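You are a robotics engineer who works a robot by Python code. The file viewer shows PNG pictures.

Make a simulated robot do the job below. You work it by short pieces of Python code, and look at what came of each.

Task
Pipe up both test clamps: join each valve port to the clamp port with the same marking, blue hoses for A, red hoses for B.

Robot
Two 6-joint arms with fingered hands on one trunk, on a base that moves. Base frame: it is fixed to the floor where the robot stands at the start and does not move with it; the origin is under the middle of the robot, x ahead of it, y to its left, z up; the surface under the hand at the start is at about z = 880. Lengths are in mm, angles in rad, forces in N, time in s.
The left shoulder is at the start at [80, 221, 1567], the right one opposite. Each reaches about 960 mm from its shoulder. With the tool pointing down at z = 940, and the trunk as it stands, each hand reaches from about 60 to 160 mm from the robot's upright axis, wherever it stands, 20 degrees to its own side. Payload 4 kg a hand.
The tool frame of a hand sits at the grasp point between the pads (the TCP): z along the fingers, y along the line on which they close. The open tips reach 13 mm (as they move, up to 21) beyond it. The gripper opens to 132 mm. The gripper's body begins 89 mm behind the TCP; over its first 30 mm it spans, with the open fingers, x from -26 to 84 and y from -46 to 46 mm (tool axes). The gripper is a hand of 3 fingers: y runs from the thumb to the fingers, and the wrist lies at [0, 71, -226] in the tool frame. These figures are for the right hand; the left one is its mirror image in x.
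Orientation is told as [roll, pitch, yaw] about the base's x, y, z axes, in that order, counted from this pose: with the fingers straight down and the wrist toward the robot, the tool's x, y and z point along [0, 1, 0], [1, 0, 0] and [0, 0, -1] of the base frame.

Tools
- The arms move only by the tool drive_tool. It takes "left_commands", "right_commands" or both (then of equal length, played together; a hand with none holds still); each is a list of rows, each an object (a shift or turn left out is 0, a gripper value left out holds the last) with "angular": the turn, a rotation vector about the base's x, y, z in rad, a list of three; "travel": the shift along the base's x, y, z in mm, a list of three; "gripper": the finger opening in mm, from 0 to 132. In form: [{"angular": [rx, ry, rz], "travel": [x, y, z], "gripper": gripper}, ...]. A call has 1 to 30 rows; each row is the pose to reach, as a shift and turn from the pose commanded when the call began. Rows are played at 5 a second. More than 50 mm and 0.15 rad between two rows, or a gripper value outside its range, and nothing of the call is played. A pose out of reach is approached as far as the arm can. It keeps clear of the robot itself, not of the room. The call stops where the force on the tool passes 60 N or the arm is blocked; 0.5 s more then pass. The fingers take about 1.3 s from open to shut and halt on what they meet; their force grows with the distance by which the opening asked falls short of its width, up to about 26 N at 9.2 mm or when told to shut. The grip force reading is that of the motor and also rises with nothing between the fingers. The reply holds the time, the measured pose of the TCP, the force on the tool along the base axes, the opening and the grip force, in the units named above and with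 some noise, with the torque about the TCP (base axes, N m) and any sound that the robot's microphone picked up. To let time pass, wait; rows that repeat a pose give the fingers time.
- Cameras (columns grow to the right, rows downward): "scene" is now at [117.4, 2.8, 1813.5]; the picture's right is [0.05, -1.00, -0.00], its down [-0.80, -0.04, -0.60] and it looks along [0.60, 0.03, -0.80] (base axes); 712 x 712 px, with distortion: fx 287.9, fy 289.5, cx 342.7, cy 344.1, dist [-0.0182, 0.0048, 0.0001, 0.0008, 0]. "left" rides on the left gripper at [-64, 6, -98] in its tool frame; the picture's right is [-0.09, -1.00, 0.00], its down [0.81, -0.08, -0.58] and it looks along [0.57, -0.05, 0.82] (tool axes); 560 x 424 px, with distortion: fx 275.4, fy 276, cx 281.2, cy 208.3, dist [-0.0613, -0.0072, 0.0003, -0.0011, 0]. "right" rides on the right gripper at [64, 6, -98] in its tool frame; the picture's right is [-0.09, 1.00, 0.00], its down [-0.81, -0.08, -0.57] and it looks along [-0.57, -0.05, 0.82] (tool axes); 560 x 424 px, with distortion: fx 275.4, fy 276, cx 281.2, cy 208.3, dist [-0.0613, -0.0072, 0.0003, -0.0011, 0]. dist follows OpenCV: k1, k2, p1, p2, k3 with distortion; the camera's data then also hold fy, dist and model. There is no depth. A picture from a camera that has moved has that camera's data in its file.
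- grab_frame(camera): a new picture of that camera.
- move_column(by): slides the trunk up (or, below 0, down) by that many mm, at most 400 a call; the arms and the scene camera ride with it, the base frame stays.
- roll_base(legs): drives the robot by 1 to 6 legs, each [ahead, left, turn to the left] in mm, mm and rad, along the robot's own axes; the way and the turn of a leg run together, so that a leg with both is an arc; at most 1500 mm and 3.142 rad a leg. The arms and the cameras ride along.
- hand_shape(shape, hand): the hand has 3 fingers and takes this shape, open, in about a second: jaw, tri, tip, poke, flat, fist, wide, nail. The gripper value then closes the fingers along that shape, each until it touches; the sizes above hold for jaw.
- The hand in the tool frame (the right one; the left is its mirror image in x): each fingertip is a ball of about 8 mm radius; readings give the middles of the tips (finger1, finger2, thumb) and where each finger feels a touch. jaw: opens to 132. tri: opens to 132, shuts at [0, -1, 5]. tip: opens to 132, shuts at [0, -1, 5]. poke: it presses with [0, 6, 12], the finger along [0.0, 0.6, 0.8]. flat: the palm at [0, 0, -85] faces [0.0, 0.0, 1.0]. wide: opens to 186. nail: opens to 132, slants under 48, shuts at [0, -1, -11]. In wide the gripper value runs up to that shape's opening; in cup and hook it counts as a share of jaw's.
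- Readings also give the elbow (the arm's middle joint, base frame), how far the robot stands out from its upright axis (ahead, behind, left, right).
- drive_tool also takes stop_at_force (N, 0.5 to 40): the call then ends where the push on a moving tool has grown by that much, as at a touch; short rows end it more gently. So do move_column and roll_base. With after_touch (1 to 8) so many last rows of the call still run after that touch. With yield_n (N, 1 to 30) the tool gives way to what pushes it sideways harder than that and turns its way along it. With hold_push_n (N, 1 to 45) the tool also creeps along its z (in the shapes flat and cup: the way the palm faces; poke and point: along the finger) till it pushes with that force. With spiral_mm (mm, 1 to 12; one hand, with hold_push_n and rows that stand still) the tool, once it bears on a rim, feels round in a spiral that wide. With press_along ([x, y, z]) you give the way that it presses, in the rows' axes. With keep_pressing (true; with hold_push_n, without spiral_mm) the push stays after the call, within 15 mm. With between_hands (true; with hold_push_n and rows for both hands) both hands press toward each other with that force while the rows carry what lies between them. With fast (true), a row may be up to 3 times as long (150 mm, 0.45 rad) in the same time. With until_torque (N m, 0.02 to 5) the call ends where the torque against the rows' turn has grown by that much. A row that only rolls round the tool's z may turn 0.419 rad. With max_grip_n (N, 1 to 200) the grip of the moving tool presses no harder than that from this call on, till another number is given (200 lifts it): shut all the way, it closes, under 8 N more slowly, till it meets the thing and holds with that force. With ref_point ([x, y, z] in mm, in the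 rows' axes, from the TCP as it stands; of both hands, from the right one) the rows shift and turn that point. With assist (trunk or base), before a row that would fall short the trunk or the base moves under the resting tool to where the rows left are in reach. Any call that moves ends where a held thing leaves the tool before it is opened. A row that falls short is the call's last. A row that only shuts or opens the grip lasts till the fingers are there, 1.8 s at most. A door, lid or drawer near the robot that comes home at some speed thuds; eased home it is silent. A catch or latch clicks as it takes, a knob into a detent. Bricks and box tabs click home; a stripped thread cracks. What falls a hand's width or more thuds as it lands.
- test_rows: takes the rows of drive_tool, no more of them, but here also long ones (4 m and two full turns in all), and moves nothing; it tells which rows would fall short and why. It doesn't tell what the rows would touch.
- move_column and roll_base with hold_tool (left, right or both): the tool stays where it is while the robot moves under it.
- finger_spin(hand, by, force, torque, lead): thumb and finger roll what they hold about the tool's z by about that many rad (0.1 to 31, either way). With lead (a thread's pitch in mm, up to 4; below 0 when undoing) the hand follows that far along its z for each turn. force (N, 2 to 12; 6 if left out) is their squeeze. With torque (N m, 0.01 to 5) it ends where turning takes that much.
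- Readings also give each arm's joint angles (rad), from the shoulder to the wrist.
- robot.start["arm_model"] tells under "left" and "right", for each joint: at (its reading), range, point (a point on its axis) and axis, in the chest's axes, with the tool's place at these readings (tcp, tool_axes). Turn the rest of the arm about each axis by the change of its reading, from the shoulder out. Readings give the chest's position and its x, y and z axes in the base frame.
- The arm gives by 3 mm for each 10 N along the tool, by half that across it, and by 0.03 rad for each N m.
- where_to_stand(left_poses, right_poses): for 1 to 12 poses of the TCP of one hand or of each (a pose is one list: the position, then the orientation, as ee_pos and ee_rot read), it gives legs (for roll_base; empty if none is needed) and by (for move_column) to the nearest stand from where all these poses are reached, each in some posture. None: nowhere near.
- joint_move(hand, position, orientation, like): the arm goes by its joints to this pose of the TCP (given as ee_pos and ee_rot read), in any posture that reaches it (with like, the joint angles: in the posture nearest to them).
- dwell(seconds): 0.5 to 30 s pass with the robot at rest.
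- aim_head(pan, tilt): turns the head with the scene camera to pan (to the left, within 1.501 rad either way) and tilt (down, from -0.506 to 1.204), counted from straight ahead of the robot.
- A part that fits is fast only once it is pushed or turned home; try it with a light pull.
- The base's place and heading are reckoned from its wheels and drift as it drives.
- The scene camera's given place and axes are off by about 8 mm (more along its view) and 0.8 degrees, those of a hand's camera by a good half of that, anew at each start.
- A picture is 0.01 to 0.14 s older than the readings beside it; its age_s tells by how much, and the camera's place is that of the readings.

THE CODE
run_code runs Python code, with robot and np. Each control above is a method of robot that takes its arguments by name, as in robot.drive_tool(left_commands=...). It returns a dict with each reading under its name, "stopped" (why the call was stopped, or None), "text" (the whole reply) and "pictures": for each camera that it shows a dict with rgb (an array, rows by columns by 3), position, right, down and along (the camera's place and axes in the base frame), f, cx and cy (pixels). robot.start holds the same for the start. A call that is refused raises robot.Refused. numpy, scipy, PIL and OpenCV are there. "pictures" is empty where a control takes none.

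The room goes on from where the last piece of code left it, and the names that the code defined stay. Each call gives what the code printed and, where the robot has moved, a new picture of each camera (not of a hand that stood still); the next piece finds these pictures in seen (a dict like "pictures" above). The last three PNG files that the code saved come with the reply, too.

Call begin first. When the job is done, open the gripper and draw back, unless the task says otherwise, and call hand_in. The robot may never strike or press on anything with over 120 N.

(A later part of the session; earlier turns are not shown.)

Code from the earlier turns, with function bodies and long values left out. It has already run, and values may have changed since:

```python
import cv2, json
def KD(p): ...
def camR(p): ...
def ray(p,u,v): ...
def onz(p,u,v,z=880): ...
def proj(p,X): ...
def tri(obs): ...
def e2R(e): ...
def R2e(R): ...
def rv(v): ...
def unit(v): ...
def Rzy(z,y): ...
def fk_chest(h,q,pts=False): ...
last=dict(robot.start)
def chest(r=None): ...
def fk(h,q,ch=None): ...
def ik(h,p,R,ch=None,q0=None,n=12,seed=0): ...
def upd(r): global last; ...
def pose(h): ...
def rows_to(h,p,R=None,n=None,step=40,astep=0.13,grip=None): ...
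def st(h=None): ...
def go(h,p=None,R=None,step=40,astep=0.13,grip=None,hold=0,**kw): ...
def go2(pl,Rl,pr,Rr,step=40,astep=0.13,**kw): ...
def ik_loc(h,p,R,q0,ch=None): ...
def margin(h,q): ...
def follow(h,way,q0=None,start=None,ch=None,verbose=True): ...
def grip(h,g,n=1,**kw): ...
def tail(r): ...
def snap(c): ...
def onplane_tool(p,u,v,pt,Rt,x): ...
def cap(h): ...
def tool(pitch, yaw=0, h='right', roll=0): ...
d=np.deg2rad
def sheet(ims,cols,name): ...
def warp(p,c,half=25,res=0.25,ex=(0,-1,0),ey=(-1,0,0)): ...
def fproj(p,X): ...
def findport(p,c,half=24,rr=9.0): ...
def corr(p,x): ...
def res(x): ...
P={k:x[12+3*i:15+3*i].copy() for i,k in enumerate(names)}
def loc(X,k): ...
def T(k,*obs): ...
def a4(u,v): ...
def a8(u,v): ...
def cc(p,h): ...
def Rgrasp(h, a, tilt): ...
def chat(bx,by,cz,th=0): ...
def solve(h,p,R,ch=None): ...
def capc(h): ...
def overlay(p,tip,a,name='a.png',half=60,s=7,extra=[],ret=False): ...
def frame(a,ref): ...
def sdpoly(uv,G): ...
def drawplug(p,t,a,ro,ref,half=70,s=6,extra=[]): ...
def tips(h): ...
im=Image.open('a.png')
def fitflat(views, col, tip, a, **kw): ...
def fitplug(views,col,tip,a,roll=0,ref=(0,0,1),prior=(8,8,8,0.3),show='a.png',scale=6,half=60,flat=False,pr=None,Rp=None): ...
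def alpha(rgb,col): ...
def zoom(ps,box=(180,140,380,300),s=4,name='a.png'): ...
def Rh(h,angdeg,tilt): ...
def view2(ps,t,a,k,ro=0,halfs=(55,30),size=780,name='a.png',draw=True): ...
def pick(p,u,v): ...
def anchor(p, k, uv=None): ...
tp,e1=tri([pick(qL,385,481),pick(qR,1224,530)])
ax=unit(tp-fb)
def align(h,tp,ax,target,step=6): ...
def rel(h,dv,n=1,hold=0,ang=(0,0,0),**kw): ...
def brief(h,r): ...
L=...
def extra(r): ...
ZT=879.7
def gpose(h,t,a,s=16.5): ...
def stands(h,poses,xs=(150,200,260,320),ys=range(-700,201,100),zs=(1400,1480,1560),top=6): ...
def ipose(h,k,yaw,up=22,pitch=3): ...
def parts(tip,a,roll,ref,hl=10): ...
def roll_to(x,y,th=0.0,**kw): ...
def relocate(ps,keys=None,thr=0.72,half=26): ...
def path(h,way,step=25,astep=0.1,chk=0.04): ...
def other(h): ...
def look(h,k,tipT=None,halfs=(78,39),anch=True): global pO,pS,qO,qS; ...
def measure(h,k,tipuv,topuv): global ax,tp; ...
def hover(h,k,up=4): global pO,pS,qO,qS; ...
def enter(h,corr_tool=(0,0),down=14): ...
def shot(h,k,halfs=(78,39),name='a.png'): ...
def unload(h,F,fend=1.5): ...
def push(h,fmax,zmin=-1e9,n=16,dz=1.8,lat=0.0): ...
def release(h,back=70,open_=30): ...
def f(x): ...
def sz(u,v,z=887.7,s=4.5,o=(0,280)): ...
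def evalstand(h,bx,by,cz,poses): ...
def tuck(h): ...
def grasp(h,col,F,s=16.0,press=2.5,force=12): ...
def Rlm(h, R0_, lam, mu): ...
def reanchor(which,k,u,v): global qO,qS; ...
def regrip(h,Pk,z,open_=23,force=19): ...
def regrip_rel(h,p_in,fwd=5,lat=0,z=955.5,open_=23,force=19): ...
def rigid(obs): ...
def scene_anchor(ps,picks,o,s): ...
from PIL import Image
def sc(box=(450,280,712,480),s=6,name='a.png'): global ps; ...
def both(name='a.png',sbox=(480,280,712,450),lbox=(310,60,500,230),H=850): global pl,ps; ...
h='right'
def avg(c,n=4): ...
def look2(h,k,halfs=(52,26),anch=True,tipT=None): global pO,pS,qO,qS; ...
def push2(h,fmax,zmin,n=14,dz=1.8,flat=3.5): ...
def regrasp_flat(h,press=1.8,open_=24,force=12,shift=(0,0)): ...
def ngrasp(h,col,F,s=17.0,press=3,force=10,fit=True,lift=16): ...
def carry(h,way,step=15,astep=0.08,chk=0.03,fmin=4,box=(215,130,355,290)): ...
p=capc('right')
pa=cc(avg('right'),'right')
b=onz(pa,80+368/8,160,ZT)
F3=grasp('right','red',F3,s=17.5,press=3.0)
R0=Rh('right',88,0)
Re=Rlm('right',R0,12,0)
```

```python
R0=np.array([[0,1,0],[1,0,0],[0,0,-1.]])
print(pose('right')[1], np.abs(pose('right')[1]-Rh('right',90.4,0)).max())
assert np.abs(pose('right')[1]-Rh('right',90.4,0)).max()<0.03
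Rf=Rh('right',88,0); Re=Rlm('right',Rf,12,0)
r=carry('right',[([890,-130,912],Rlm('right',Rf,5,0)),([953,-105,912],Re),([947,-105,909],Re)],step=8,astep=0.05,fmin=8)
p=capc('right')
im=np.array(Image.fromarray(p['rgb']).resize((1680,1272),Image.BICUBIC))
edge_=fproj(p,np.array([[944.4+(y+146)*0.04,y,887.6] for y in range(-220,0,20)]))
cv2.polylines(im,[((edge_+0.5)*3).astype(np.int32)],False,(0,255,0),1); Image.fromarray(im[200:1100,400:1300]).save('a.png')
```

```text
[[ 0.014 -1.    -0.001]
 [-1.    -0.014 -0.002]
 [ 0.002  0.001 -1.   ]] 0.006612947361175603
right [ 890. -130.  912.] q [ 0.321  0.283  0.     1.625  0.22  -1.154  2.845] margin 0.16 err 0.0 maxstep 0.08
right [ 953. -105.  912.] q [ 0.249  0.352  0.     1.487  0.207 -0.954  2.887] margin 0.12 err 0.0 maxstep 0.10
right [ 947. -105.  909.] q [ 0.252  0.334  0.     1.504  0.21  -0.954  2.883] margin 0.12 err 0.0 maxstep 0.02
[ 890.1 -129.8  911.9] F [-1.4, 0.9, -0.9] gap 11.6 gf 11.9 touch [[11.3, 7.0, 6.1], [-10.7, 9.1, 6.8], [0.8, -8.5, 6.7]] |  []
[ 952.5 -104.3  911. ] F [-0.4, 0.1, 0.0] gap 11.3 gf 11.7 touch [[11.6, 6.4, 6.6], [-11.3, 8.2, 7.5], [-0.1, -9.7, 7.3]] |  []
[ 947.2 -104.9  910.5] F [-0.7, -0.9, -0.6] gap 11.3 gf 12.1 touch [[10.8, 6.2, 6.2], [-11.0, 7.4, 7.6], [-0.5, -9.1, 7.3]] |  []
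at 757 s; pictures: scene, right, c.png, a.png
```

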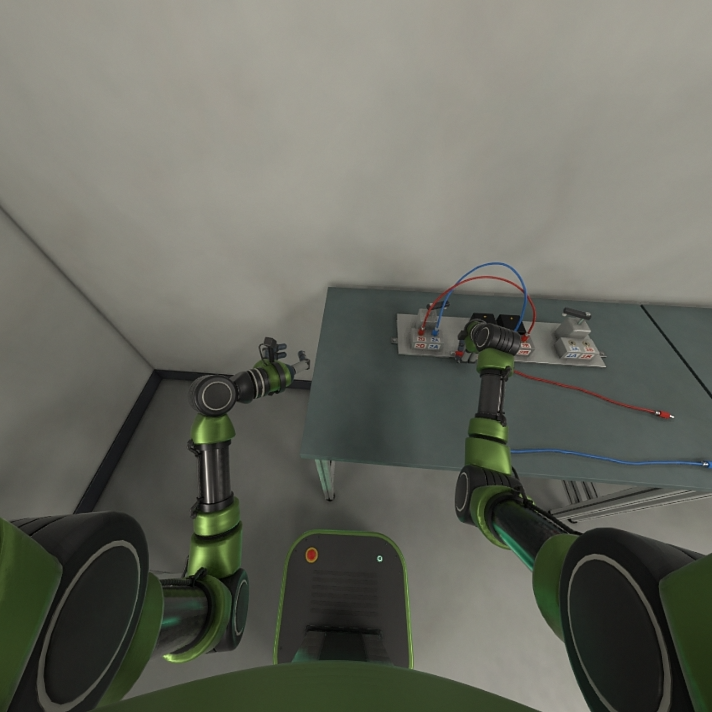

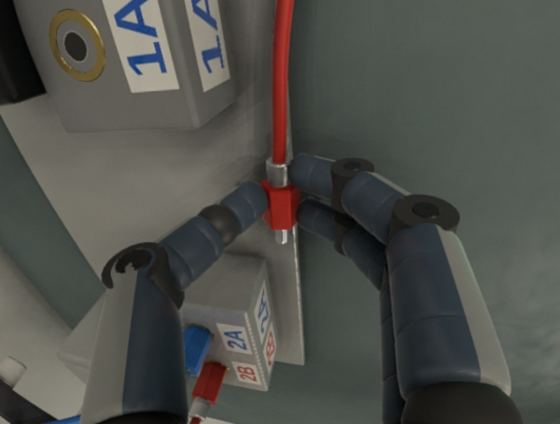

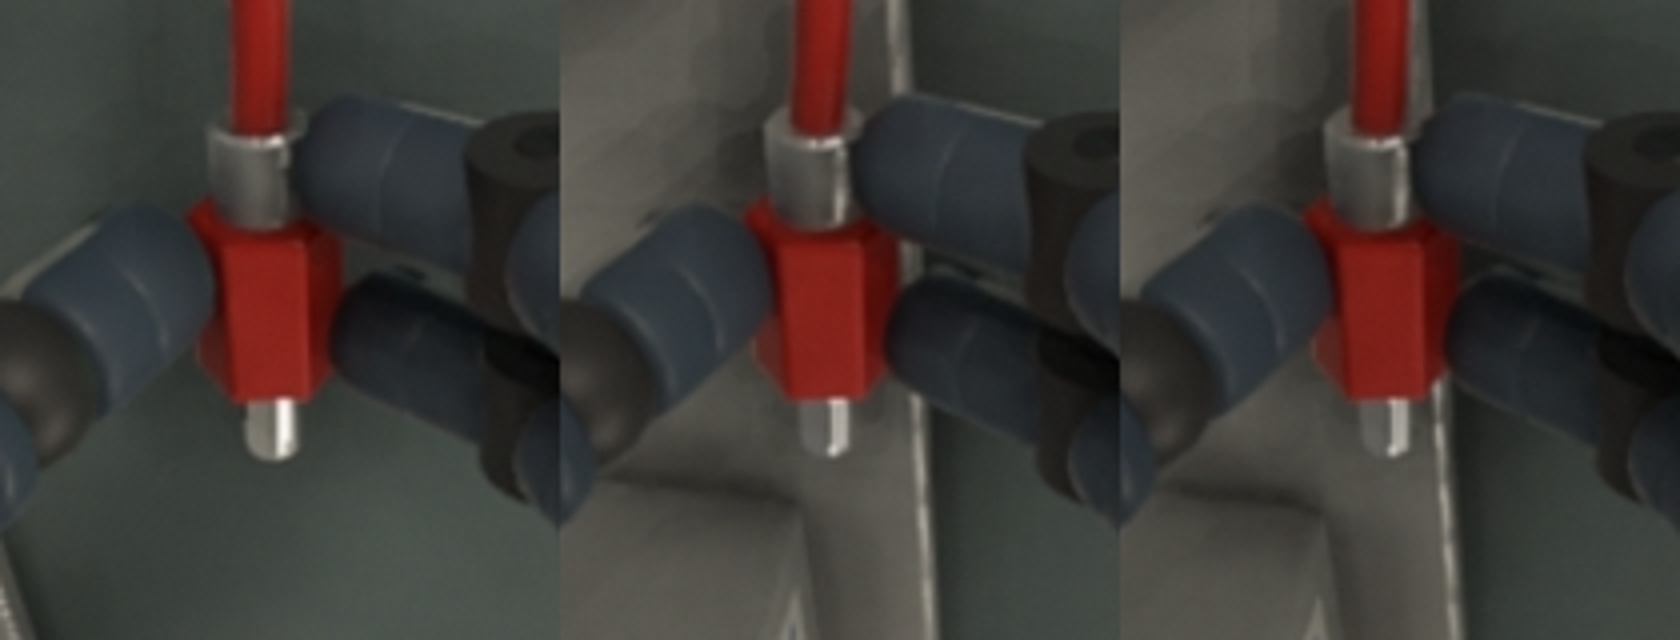

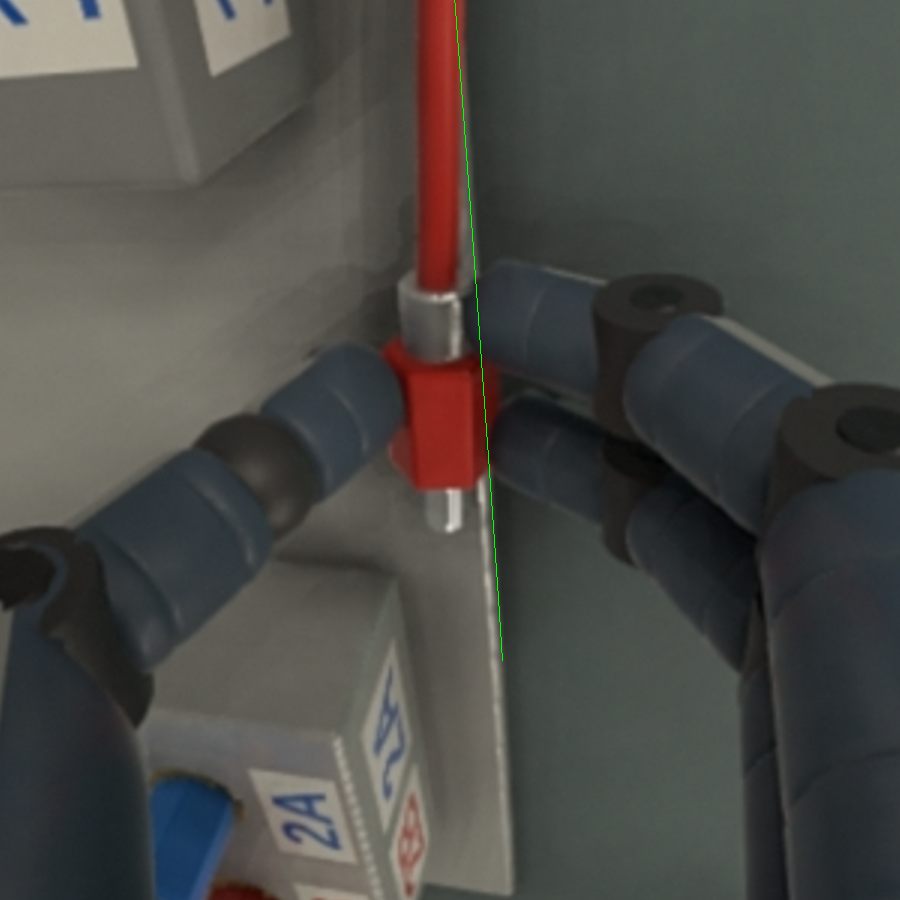

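```python
def ledge(h,open_=20,press=2.5,force=14,shift=0.0):
    r=rel(h,[0,0,-12],n=12,stop_at_force=2); brief(h,r); a0=snap(h)
    r=upd(robot.drive_tool(**{h+'_commands':[{'gripper':open_}]*3})); brief(h,r)
    if shift: r=rel(h,pose(h)[1]@[shift,0,0])
    r=upd(robot.drive_tool(**{h+'_commands':[{'gripper':open_}]*6},hold_push_n=press,press_along=[0,0,-1])); brief(h,r); a1=snap(h); print(last[h+'_fingertips'])
    r=upd(robot.drive_tool(**{h+'_commands':[{'gripper':0}]*3},max_grip_n=force)); brief(h,r); print(last[h+'_fingertips']); a2=snap(h)
    zoom([a0,a1,a2],box=(215,130,355,290),s=4)
ledge('right')
```

```text
[ 946.7 -104.9  903.3] F [-0.5, 0.0, 0.9] gap 11.3 gf 11.9 touch [[10.6, 6.0, 6.4], [-10.9, 8.0, 7.6], [-0.5, -9.0, 7.8]] | stopped in row 9 (right hand): the force on the tool changed by as muc []
[ 946.7 -105.1  903.1] F [-0.22, 0.02, 0.18] gap 19.1 gf 0.0 touch None |  []
[ 947.8 -105.4  899. ] F [0.2, -0.1, 0.11] gap 19.2 gf 0.0 touch [None, None, [-2.7, -20.1, 13.7]] |  []
[[12.3, 18.1, 5.7], [-12.1, 18.2, 6.6], [-0.3, -18.8, 4.3]]
[ 948.2 -105.5  899.2] F [0.78, -0.45, 2.96] gap 12.1 gf 13.6 touch [[12.1, 6.8, 2.5], [-10.9, 6.2, 2.9], [-1.5, -10.0, 6.0]] |  []
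[[11.8, 12.9, 4.9], [-11.1, 12.0, 5.3], [0.4, -15.1, 4.1]]
at 763 s; pictures: scene, right, a.png
```

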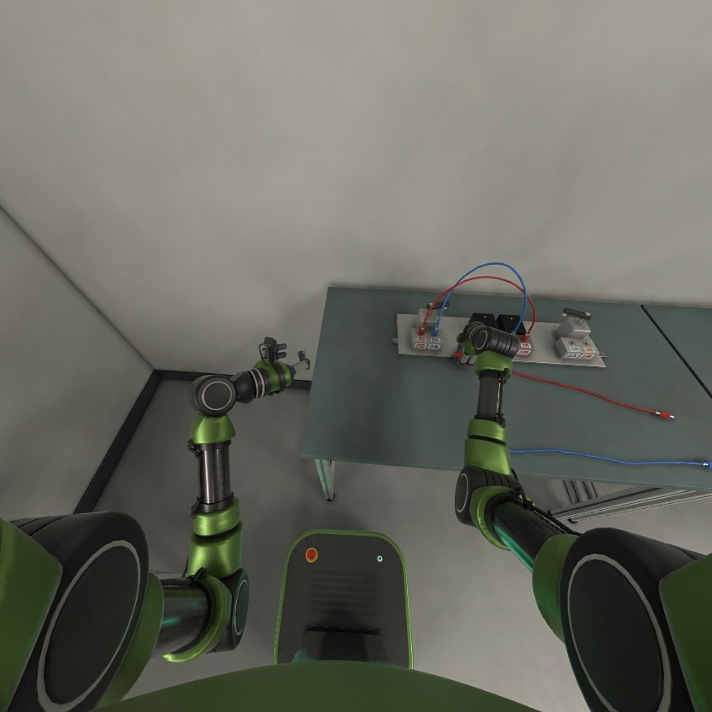

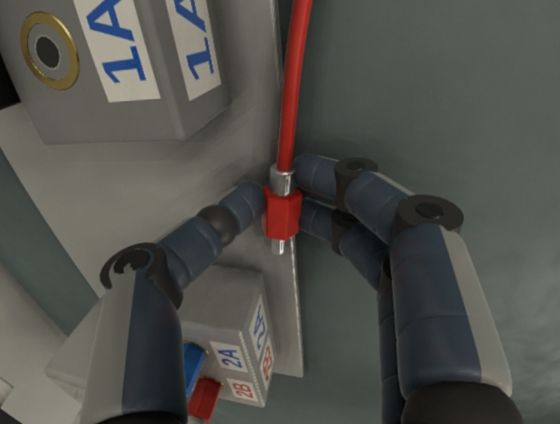

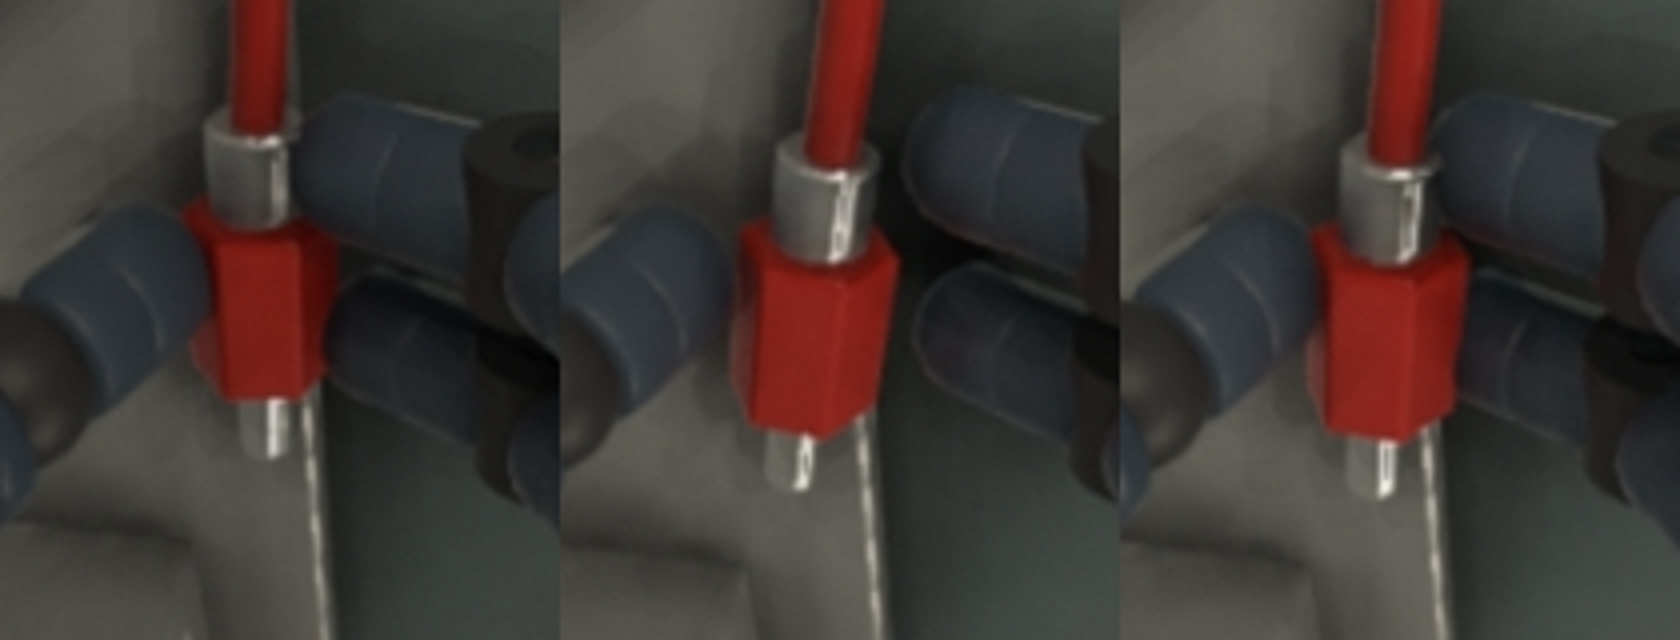

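```python
r=rel(h,[0,0,12],n=3); brief(h,r); REF=snap(h)
Rf=Rh('right',86,0); Rf2=Rh('right',80,0); Rf3=Rh('right',76,0)
way=[([925,-125,940],Rlm('right',Rf,30,5)),([915,-155,970],Rlm('right',Rf2,52,25)),([920,-185,990],Rlm('right',Rf3,70,55)),([935,-205,995],tool(d(5),d(-18),'right'))]
r=carry('right',way,step=12,astep=0.07,fmin=8)
both(H=700,sbox=(400,240,712,480))
```

```text
[ 948.1 -105.9  909.5] F [0.8, -0.6, -1.0] gap 11.8 gf 13.9 touch [[11.8, 7.6, 2.8], [-11.1, 6.8, 4.4], [-1.1, -8.4, 3.4]] |  []
right [ 925. -125.  940.] q [ 0.341  0.138  0.     1.729  0.478 -0.725  2.608] margin 0.19 err 0.0 maxstep 0.11
right [ 915. -155.  970.] q [ 0.456  0.017  0.     1.752  1.242 -0.593  1.613] margin 0.59 err 0.0 maxstep 0.29
right [ 920. -185.  990.] q [ 0.556  0.044  0.     1.635  1.588 -0.865  0.76 ] margin 0.83 err 0.0 maxstep 0.25
right [ 935. -205.  995.] q [ 0.573  0.097  0.     1.53   1.449 -0.967  0.173] margin 0.95 err 0.0 maxstep 0.12
[ 923.9 -124.9  938.8] F [-0.3, 0.5, 0.0] gap 11.8 gf 13.8 touch [[11.2, 7.2, 2.1], [-11.5, 6.7, 4.2], [-1.0, -7.6, 3.7]] |  []
[ 914.4 -154.6  970.1] F [-0.2, 0.1, -0.9] gap 10.7 gf 14.6 touch [[11.6, 7.4, 3.0], [-10.9, 6.2, 3.7], [-0.9, -7.8, 4.1]] |  []
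[ 920.4 -185.2  990.9] F [-0.1, -0.3, 0.2] gap 10.7 gf 14.3 touch [[11.6, 6.8, 2.9], [-11.3, 6.4, 3.7], [-0.9, -7.6, 4.4]] |  []
[ 936.4 -205.5  993.9] F [-0.2, -0.3, -1.5] gap 10.6 gf 14.0 touch [[10.8, 8.1, 2.5], [-11.3, 6.5, 3.6], [-0.5, -8.0, 3.9]] |  []
at 774 s; pictures: scene, right, c.png, a.png
```

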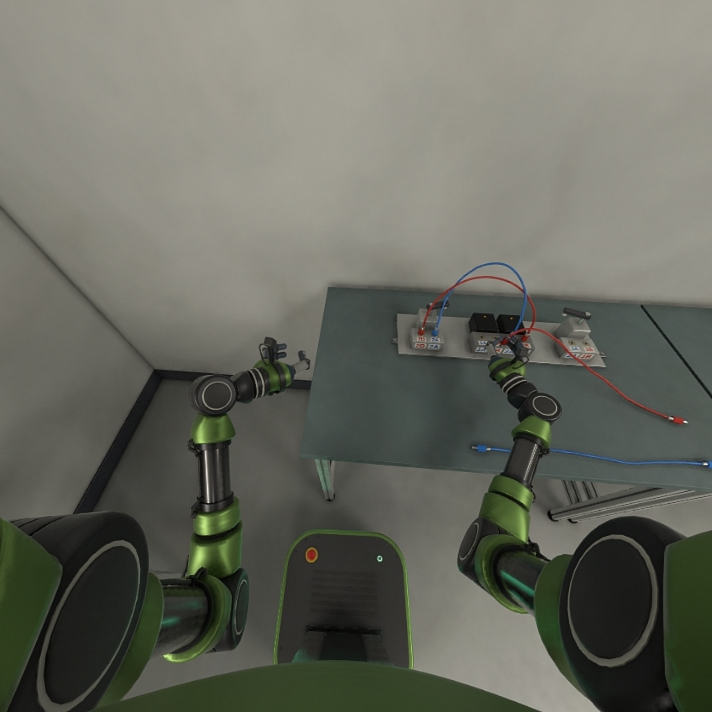

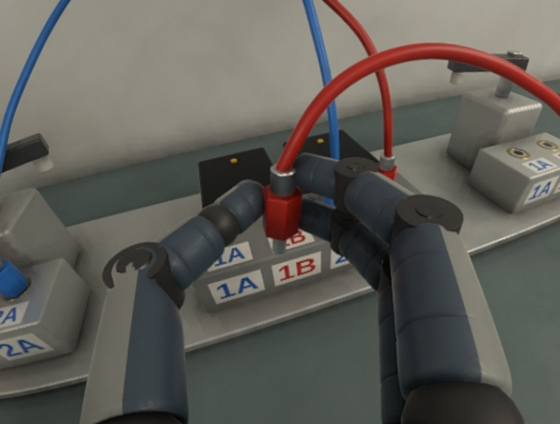

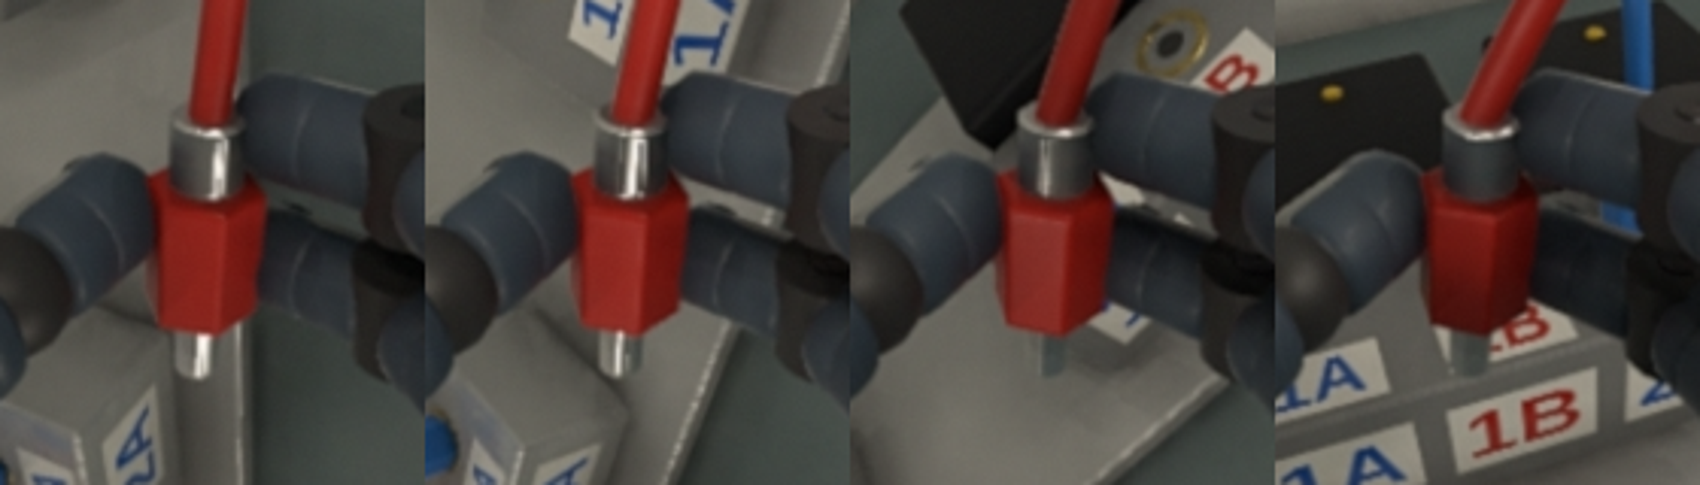

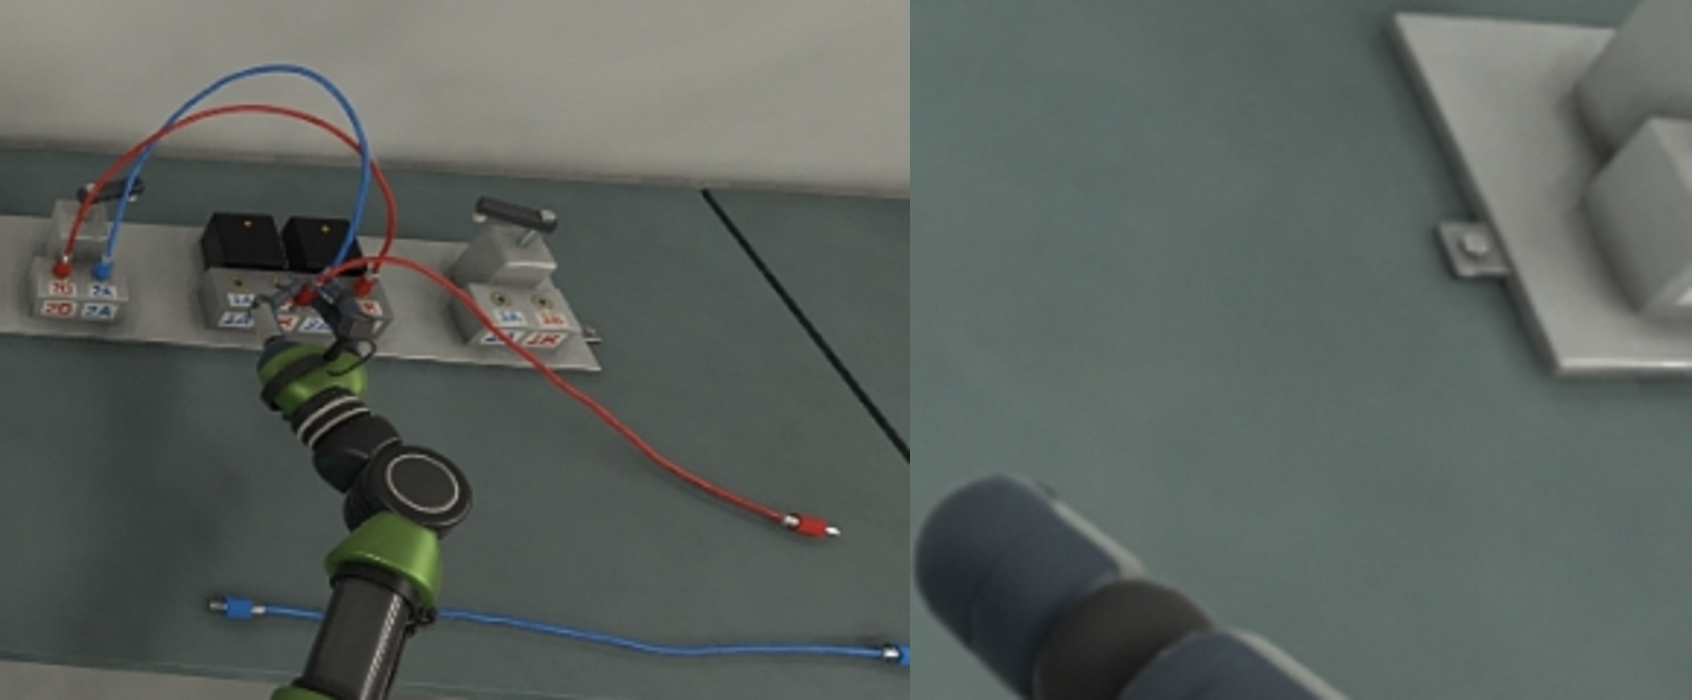

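```python
r=path('left',[([860,230,1040],tool(d(10),d(-35),'left')),([915,70,1000],tool(d(-8),d(-55),'left'))],step=35,astep=0.12)
r=grip('left',110)
g,Rg=ipose('right','v1B',-18,up=17,pitch=3); g=g+Rg[:,2]*7
r=carry('right',[(g+[-15,0,5],Rg),(g,Rg)],step=8,astep=0.05,fmin=8)
look2('right','v1B',halfs=(78,39),tipT=np.array([-28,0,4.]))
```

```text
left [ 860.  230. 1040.] q [-0.134 -0.012  0.     1.844  1.329 -1.237  0.443] margin 0.34 err 0.0 maxstep 0.18
left [ 915.   70. 1000.] q [-0.333  0.463  0.     0.875  1.734 -1.363 -0.351] margin 0.64 err 0.0 maxstep 0.34
[913.2  71.9 999.1] F [0.7, 0.4, 0.1] gap 30.8 gf 0.0 touch None |  []
  >> None | left_mean force: [-0.46, 0.13, -0.13] | right_mean force: [0.14, 0.02, -0.25] | right_touch: [[12.2, 8.2, 3.5], [-10.6, 5.6, 3.8], [-1.5, -8.5, 3.7]]
right [ 979.147 -219.187  982.181] q [ 0.545  0.224  0.     1.307  1.549 -0.929  0.015] margin 1.08 err 0.0 maxstep 0.25
right [ 994.147 -219.187  977.181] q [ 0.528  0.265  0.     1.236  1.573 -0.912 -0.023] margin 1.10 err 0.0 maxstep 0.07
[ 978.9 -220.1  984.5] F [0.1, 0.3, -1.1] gap 10.6 gf 14.1 touch [[11.8, 7.7, 3.4], [-10.6, 5.9, 4.2], [-0.6, -8.7, 3.6]] |  []
[ 994.4 -218.4  976. ] F [0.1, -0.5, -0.9] gap 10.6 gf 13.7 touch [[11.5, 6.7, 3.1], [-11.0, 5.8, 3.4], [-1.1, -9.6, 4.3]] |  []
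port 0.94 [ 1.5  -0.25  0.  ]
port 0.47 [ 4.25 -3.    0.  ]
at 784 s; pictures: scene, right, left, c.png, b.png, a.png
```

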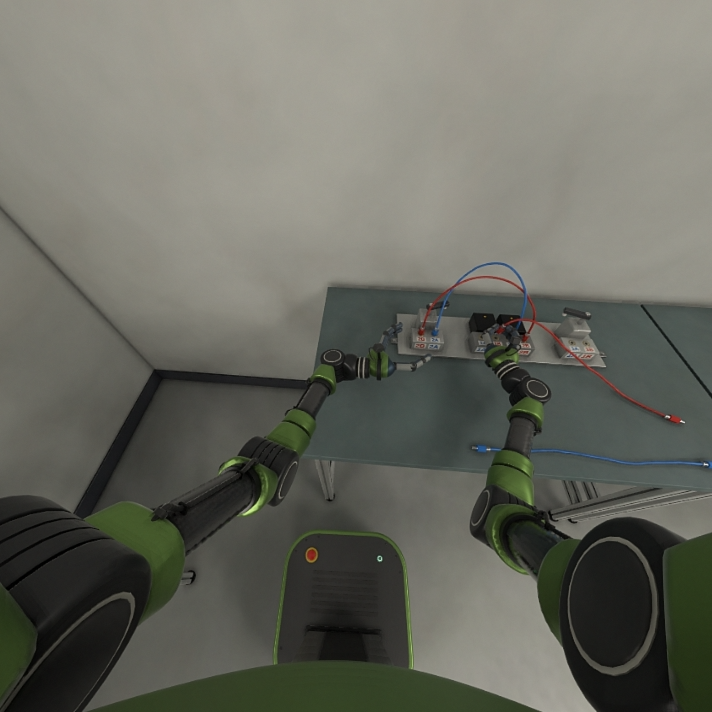

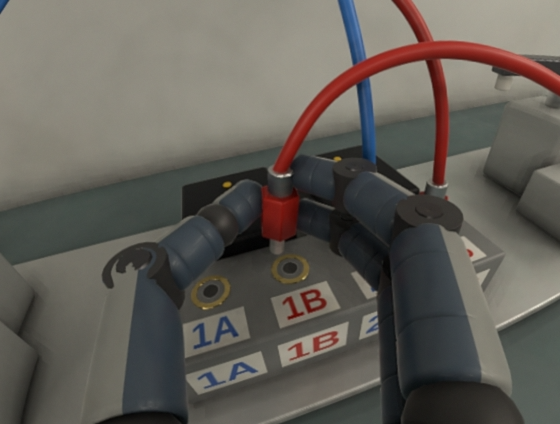

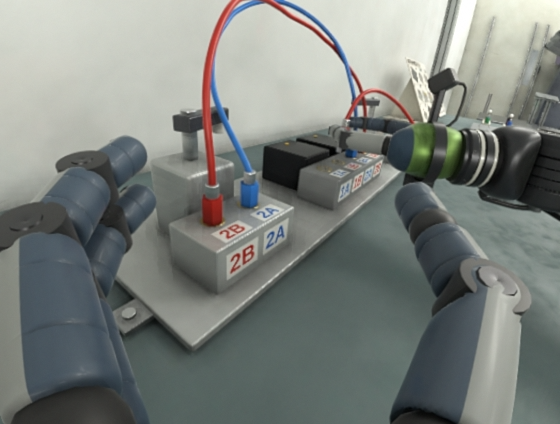

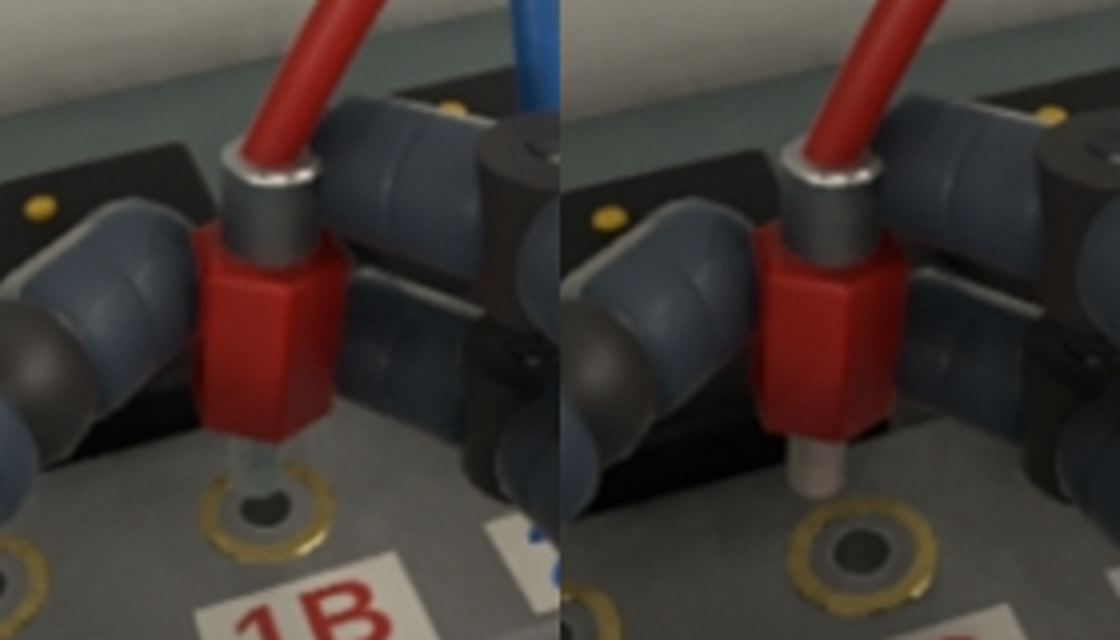

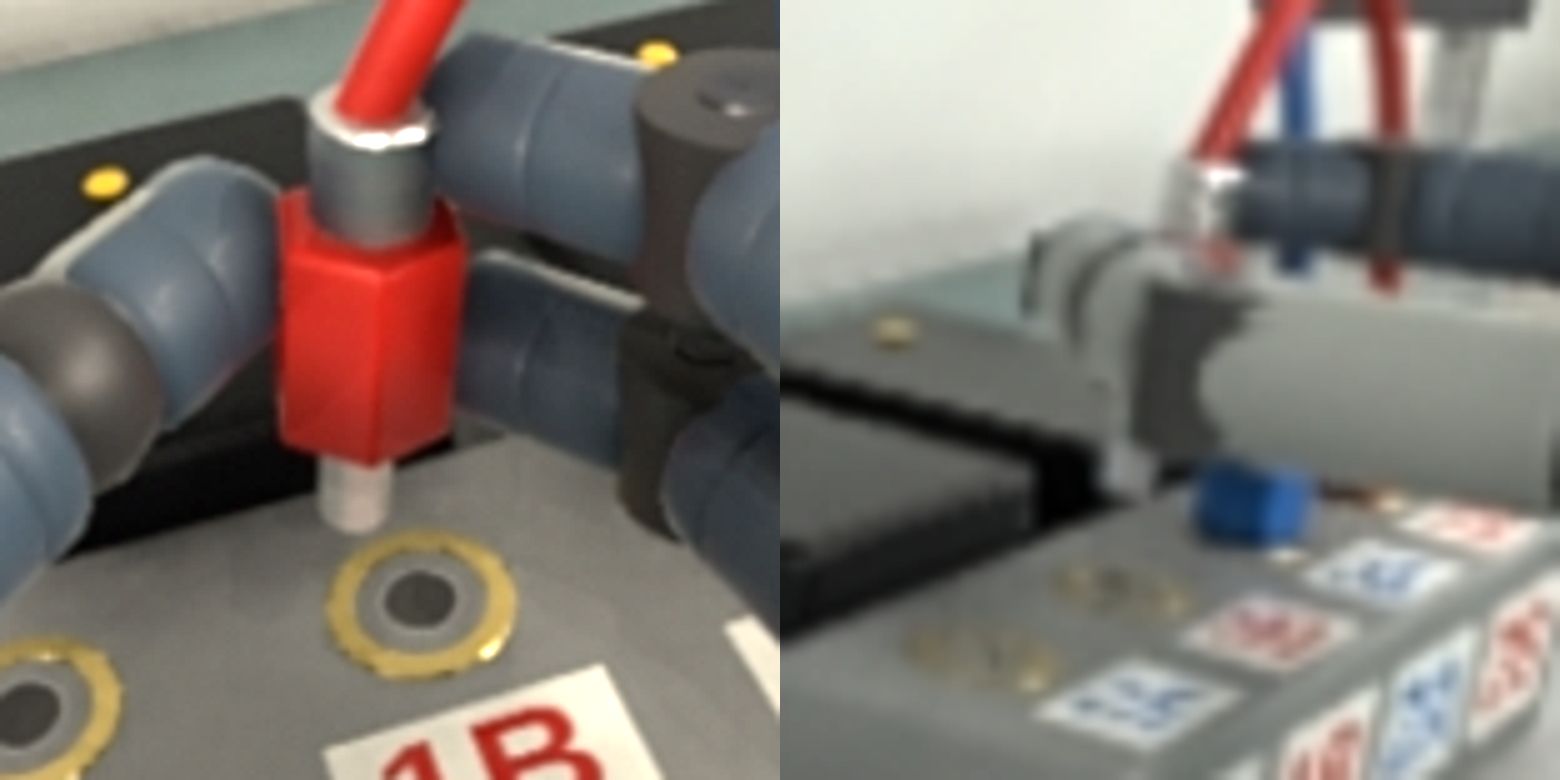

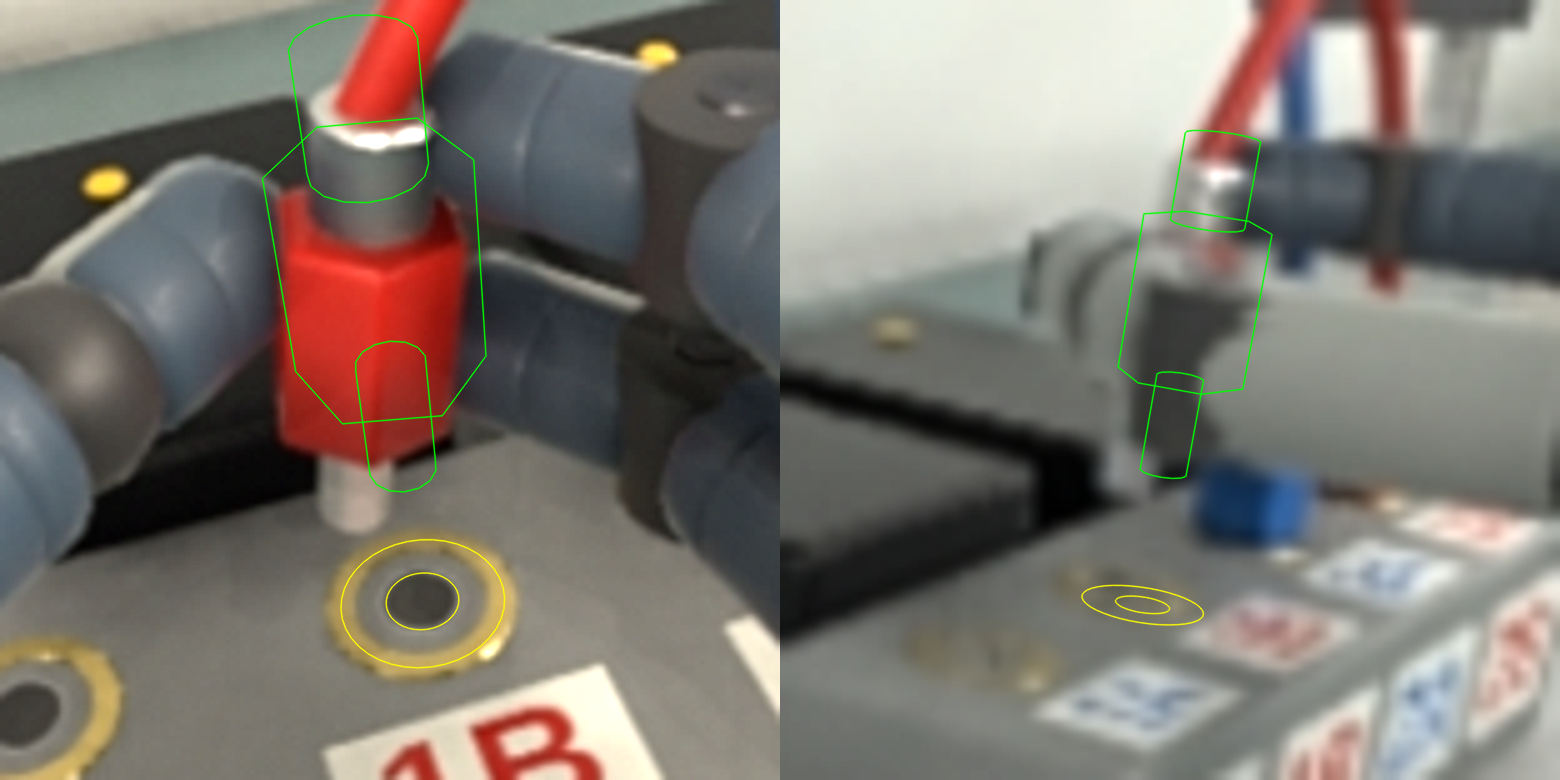

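```python
reanchor('S','v1B',1122,588)
measure('right','v1B',[(353,513),(1127,492)],[(372,115),(1207,168)])
view2([qO,qS],tp,ax,'v1B',halfs=(78,39))
```

```text
tip-port [-0.229  6.119 16.09 ] [0.4, 0.4] len 45.6 [0.2, 0.2] axis [ 0.026  0.138 -0.99 ] tool [-32.133  -5.303   1.818] [-0.99  -0.141  0.031]
at 784 s; pictures: a.png
```

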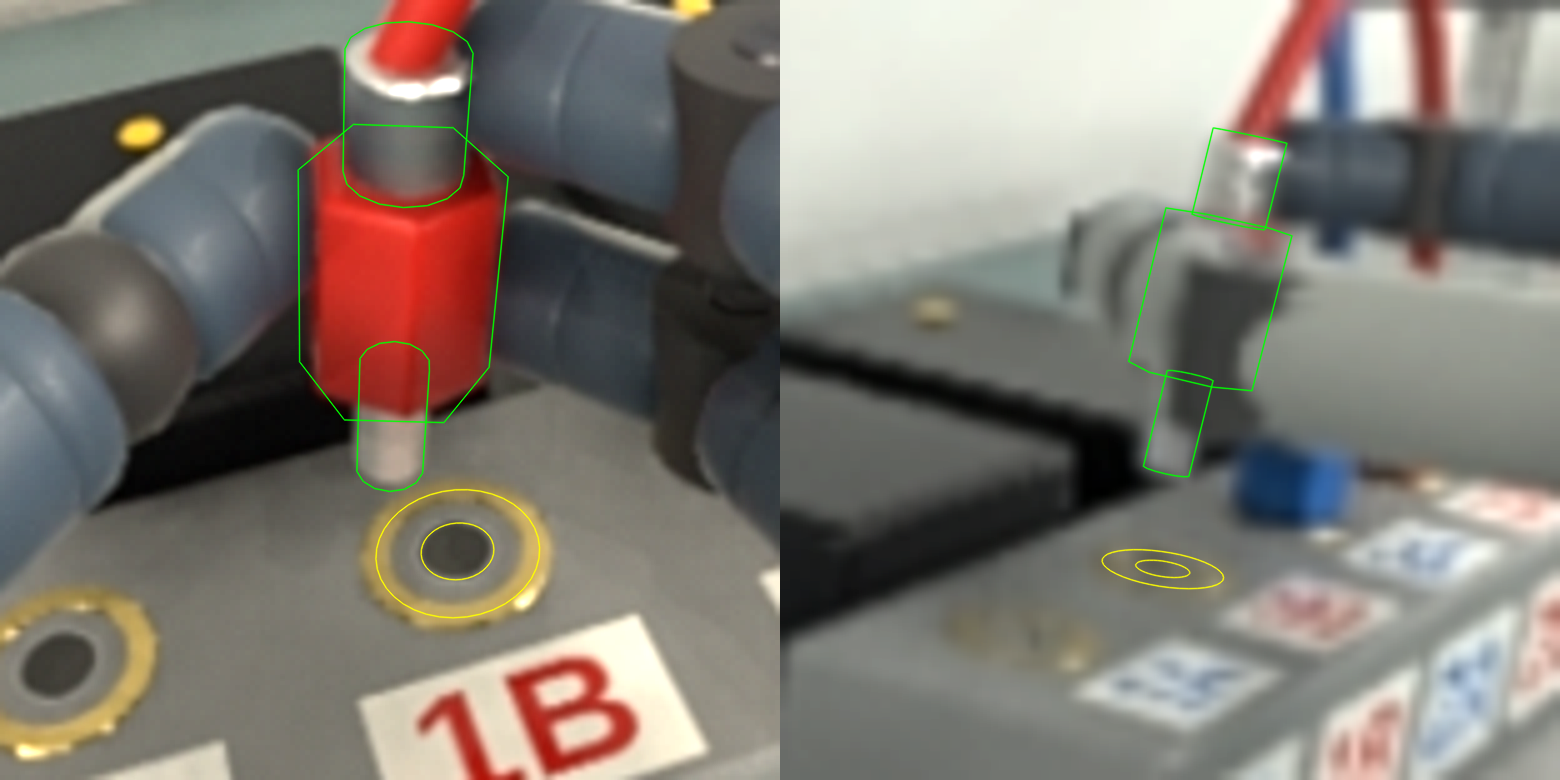

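```python
pt,Rt=pose(h); tT=Rt.T@(tp-pt); zh=unit(Rt[:,2]*[1,1,0]); yh=unit(Rt[:,1]*[1,1,0])
ax2=unit(ax-yh*(ax@yh)*0.12)
r=align(h,tp,ax2,P['v1B']+[1.5,-0.25,4]); brief(h,r); print(pose(h)[1])
look2('right','v1B',halfs=(78,39),tipT=tT)
```

```text
>> None | right_touch: [[11.3, 6.5, 2.9], [-11.5, 6.4, 3.3], [-0.8, -8.4, 4.3]]
[ 996.8 -220.3  963.6] F [0.0, -0.9, 0.4] gap 11.1 gf 14.1 touch [[11.3, 6.5, 2.9], [-11.5, 6.4, 3.3], [-0.8, -8.4, 4.3]] |  []
[[ 0.068 -0.309  0.949]
 [ 0.109 -0.943 -0.314]
 [ 0.992  0.125 -0.031]]
port 0.85 [ 2.  -0.5  0. ]
port 0.34 [ 3.75 -1.5   0.  ]
at 786 s; pictures: scene, right, b.png, a.png
```

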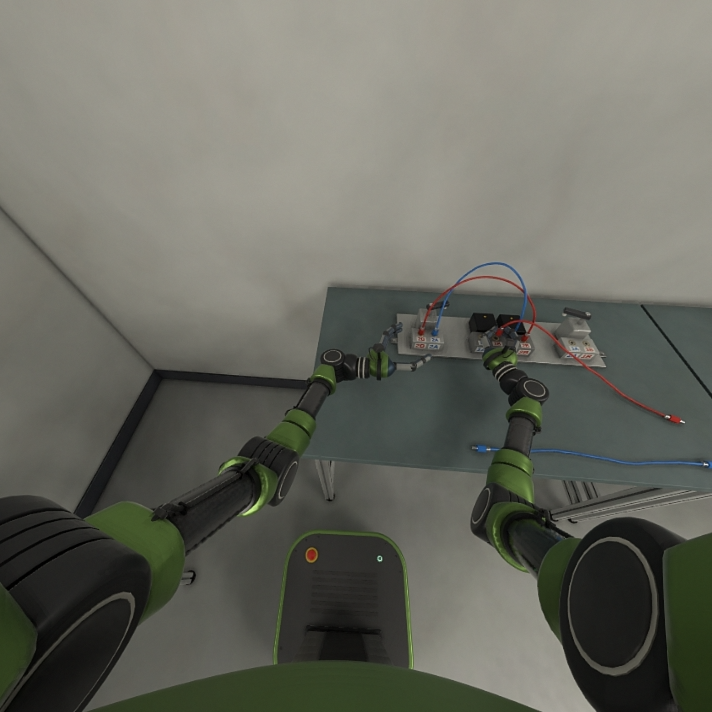

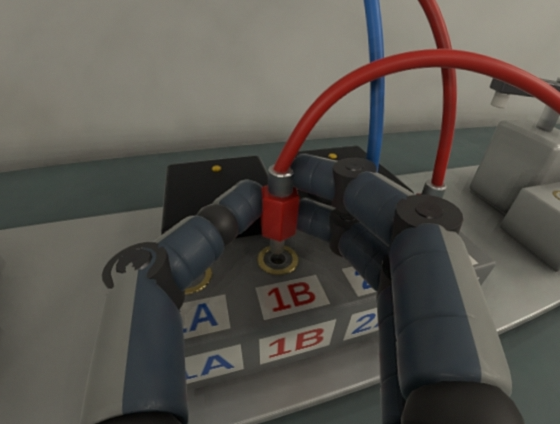

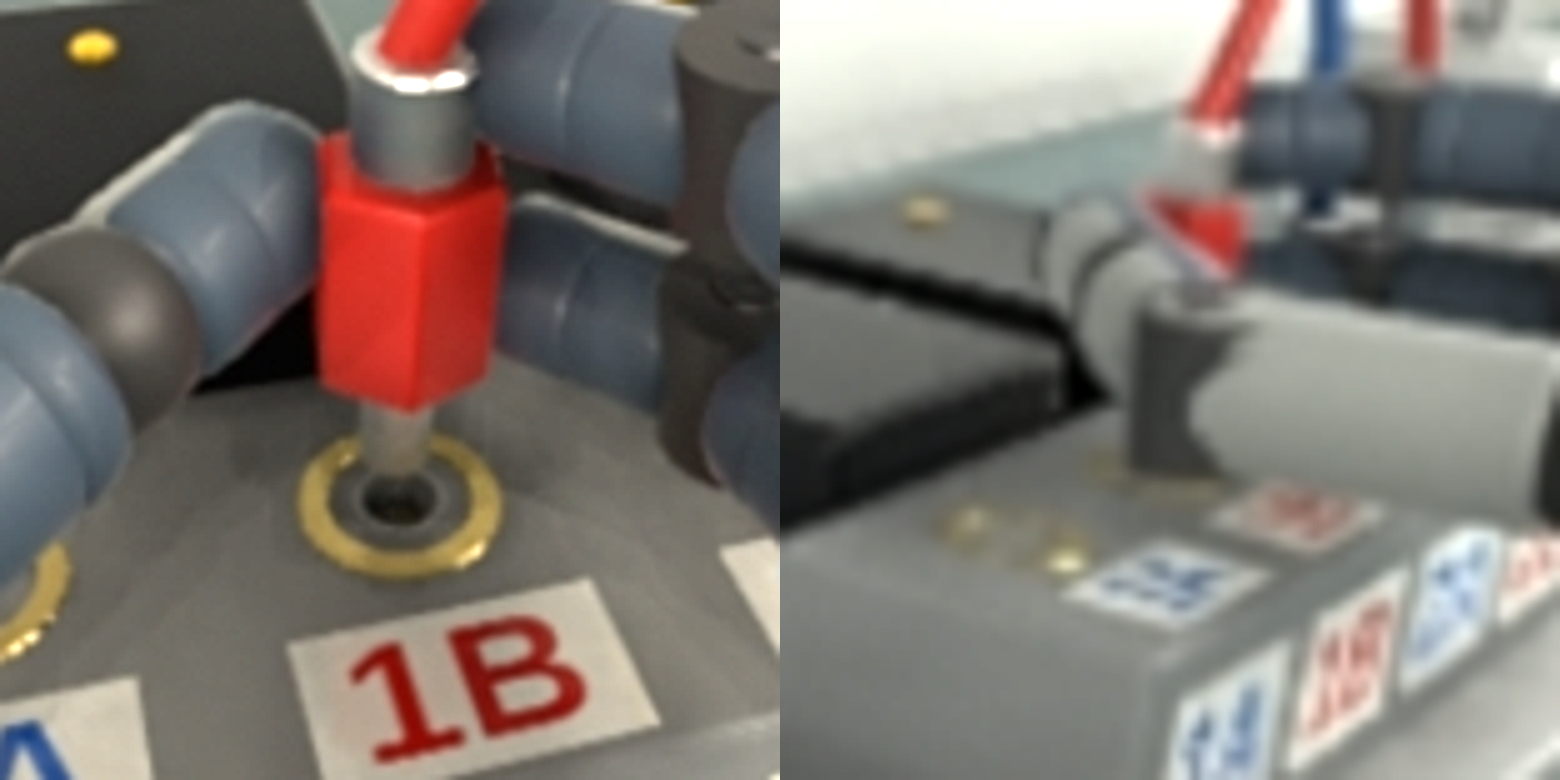

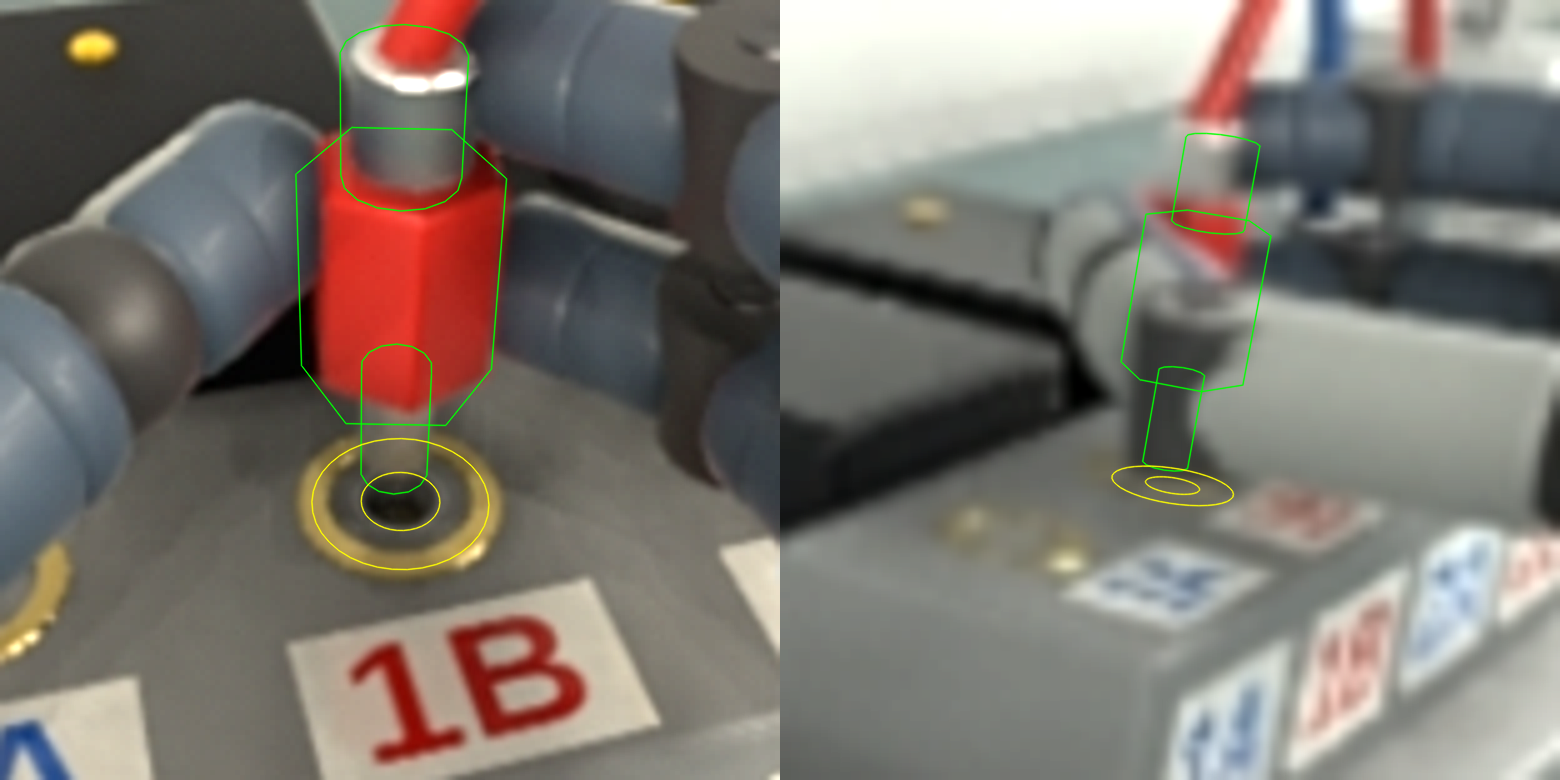

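```python
r=enter(h,(0.4,-1.7),down=14)
shot(h,'v1B',halfs=(78,39))
```

```text
[ 995.6 -219.3  964.4] F [-0.1, -0.1, -0.4] gap 11.1 gf 13.6 touch [[12.7, 7.3, 1.3], [-11.0, 6.2, 4.4], [-1.7, -8.4, 5.1]] |  []
[ 994.5 -218.6  956.8] F [-0.5, -0.6, 0.1] gap 11.3 gf 13.8 touch [[12.3, 6.9, 3.0], [-10.9, 6.2, 3.9], [-1.2, -8.8, 5.8]] | stopped in row 11 (right hand): the force on the tool changed by as mu []
went down 7.600000000000023
at 789 s; pictures: scene, right, a.png
```

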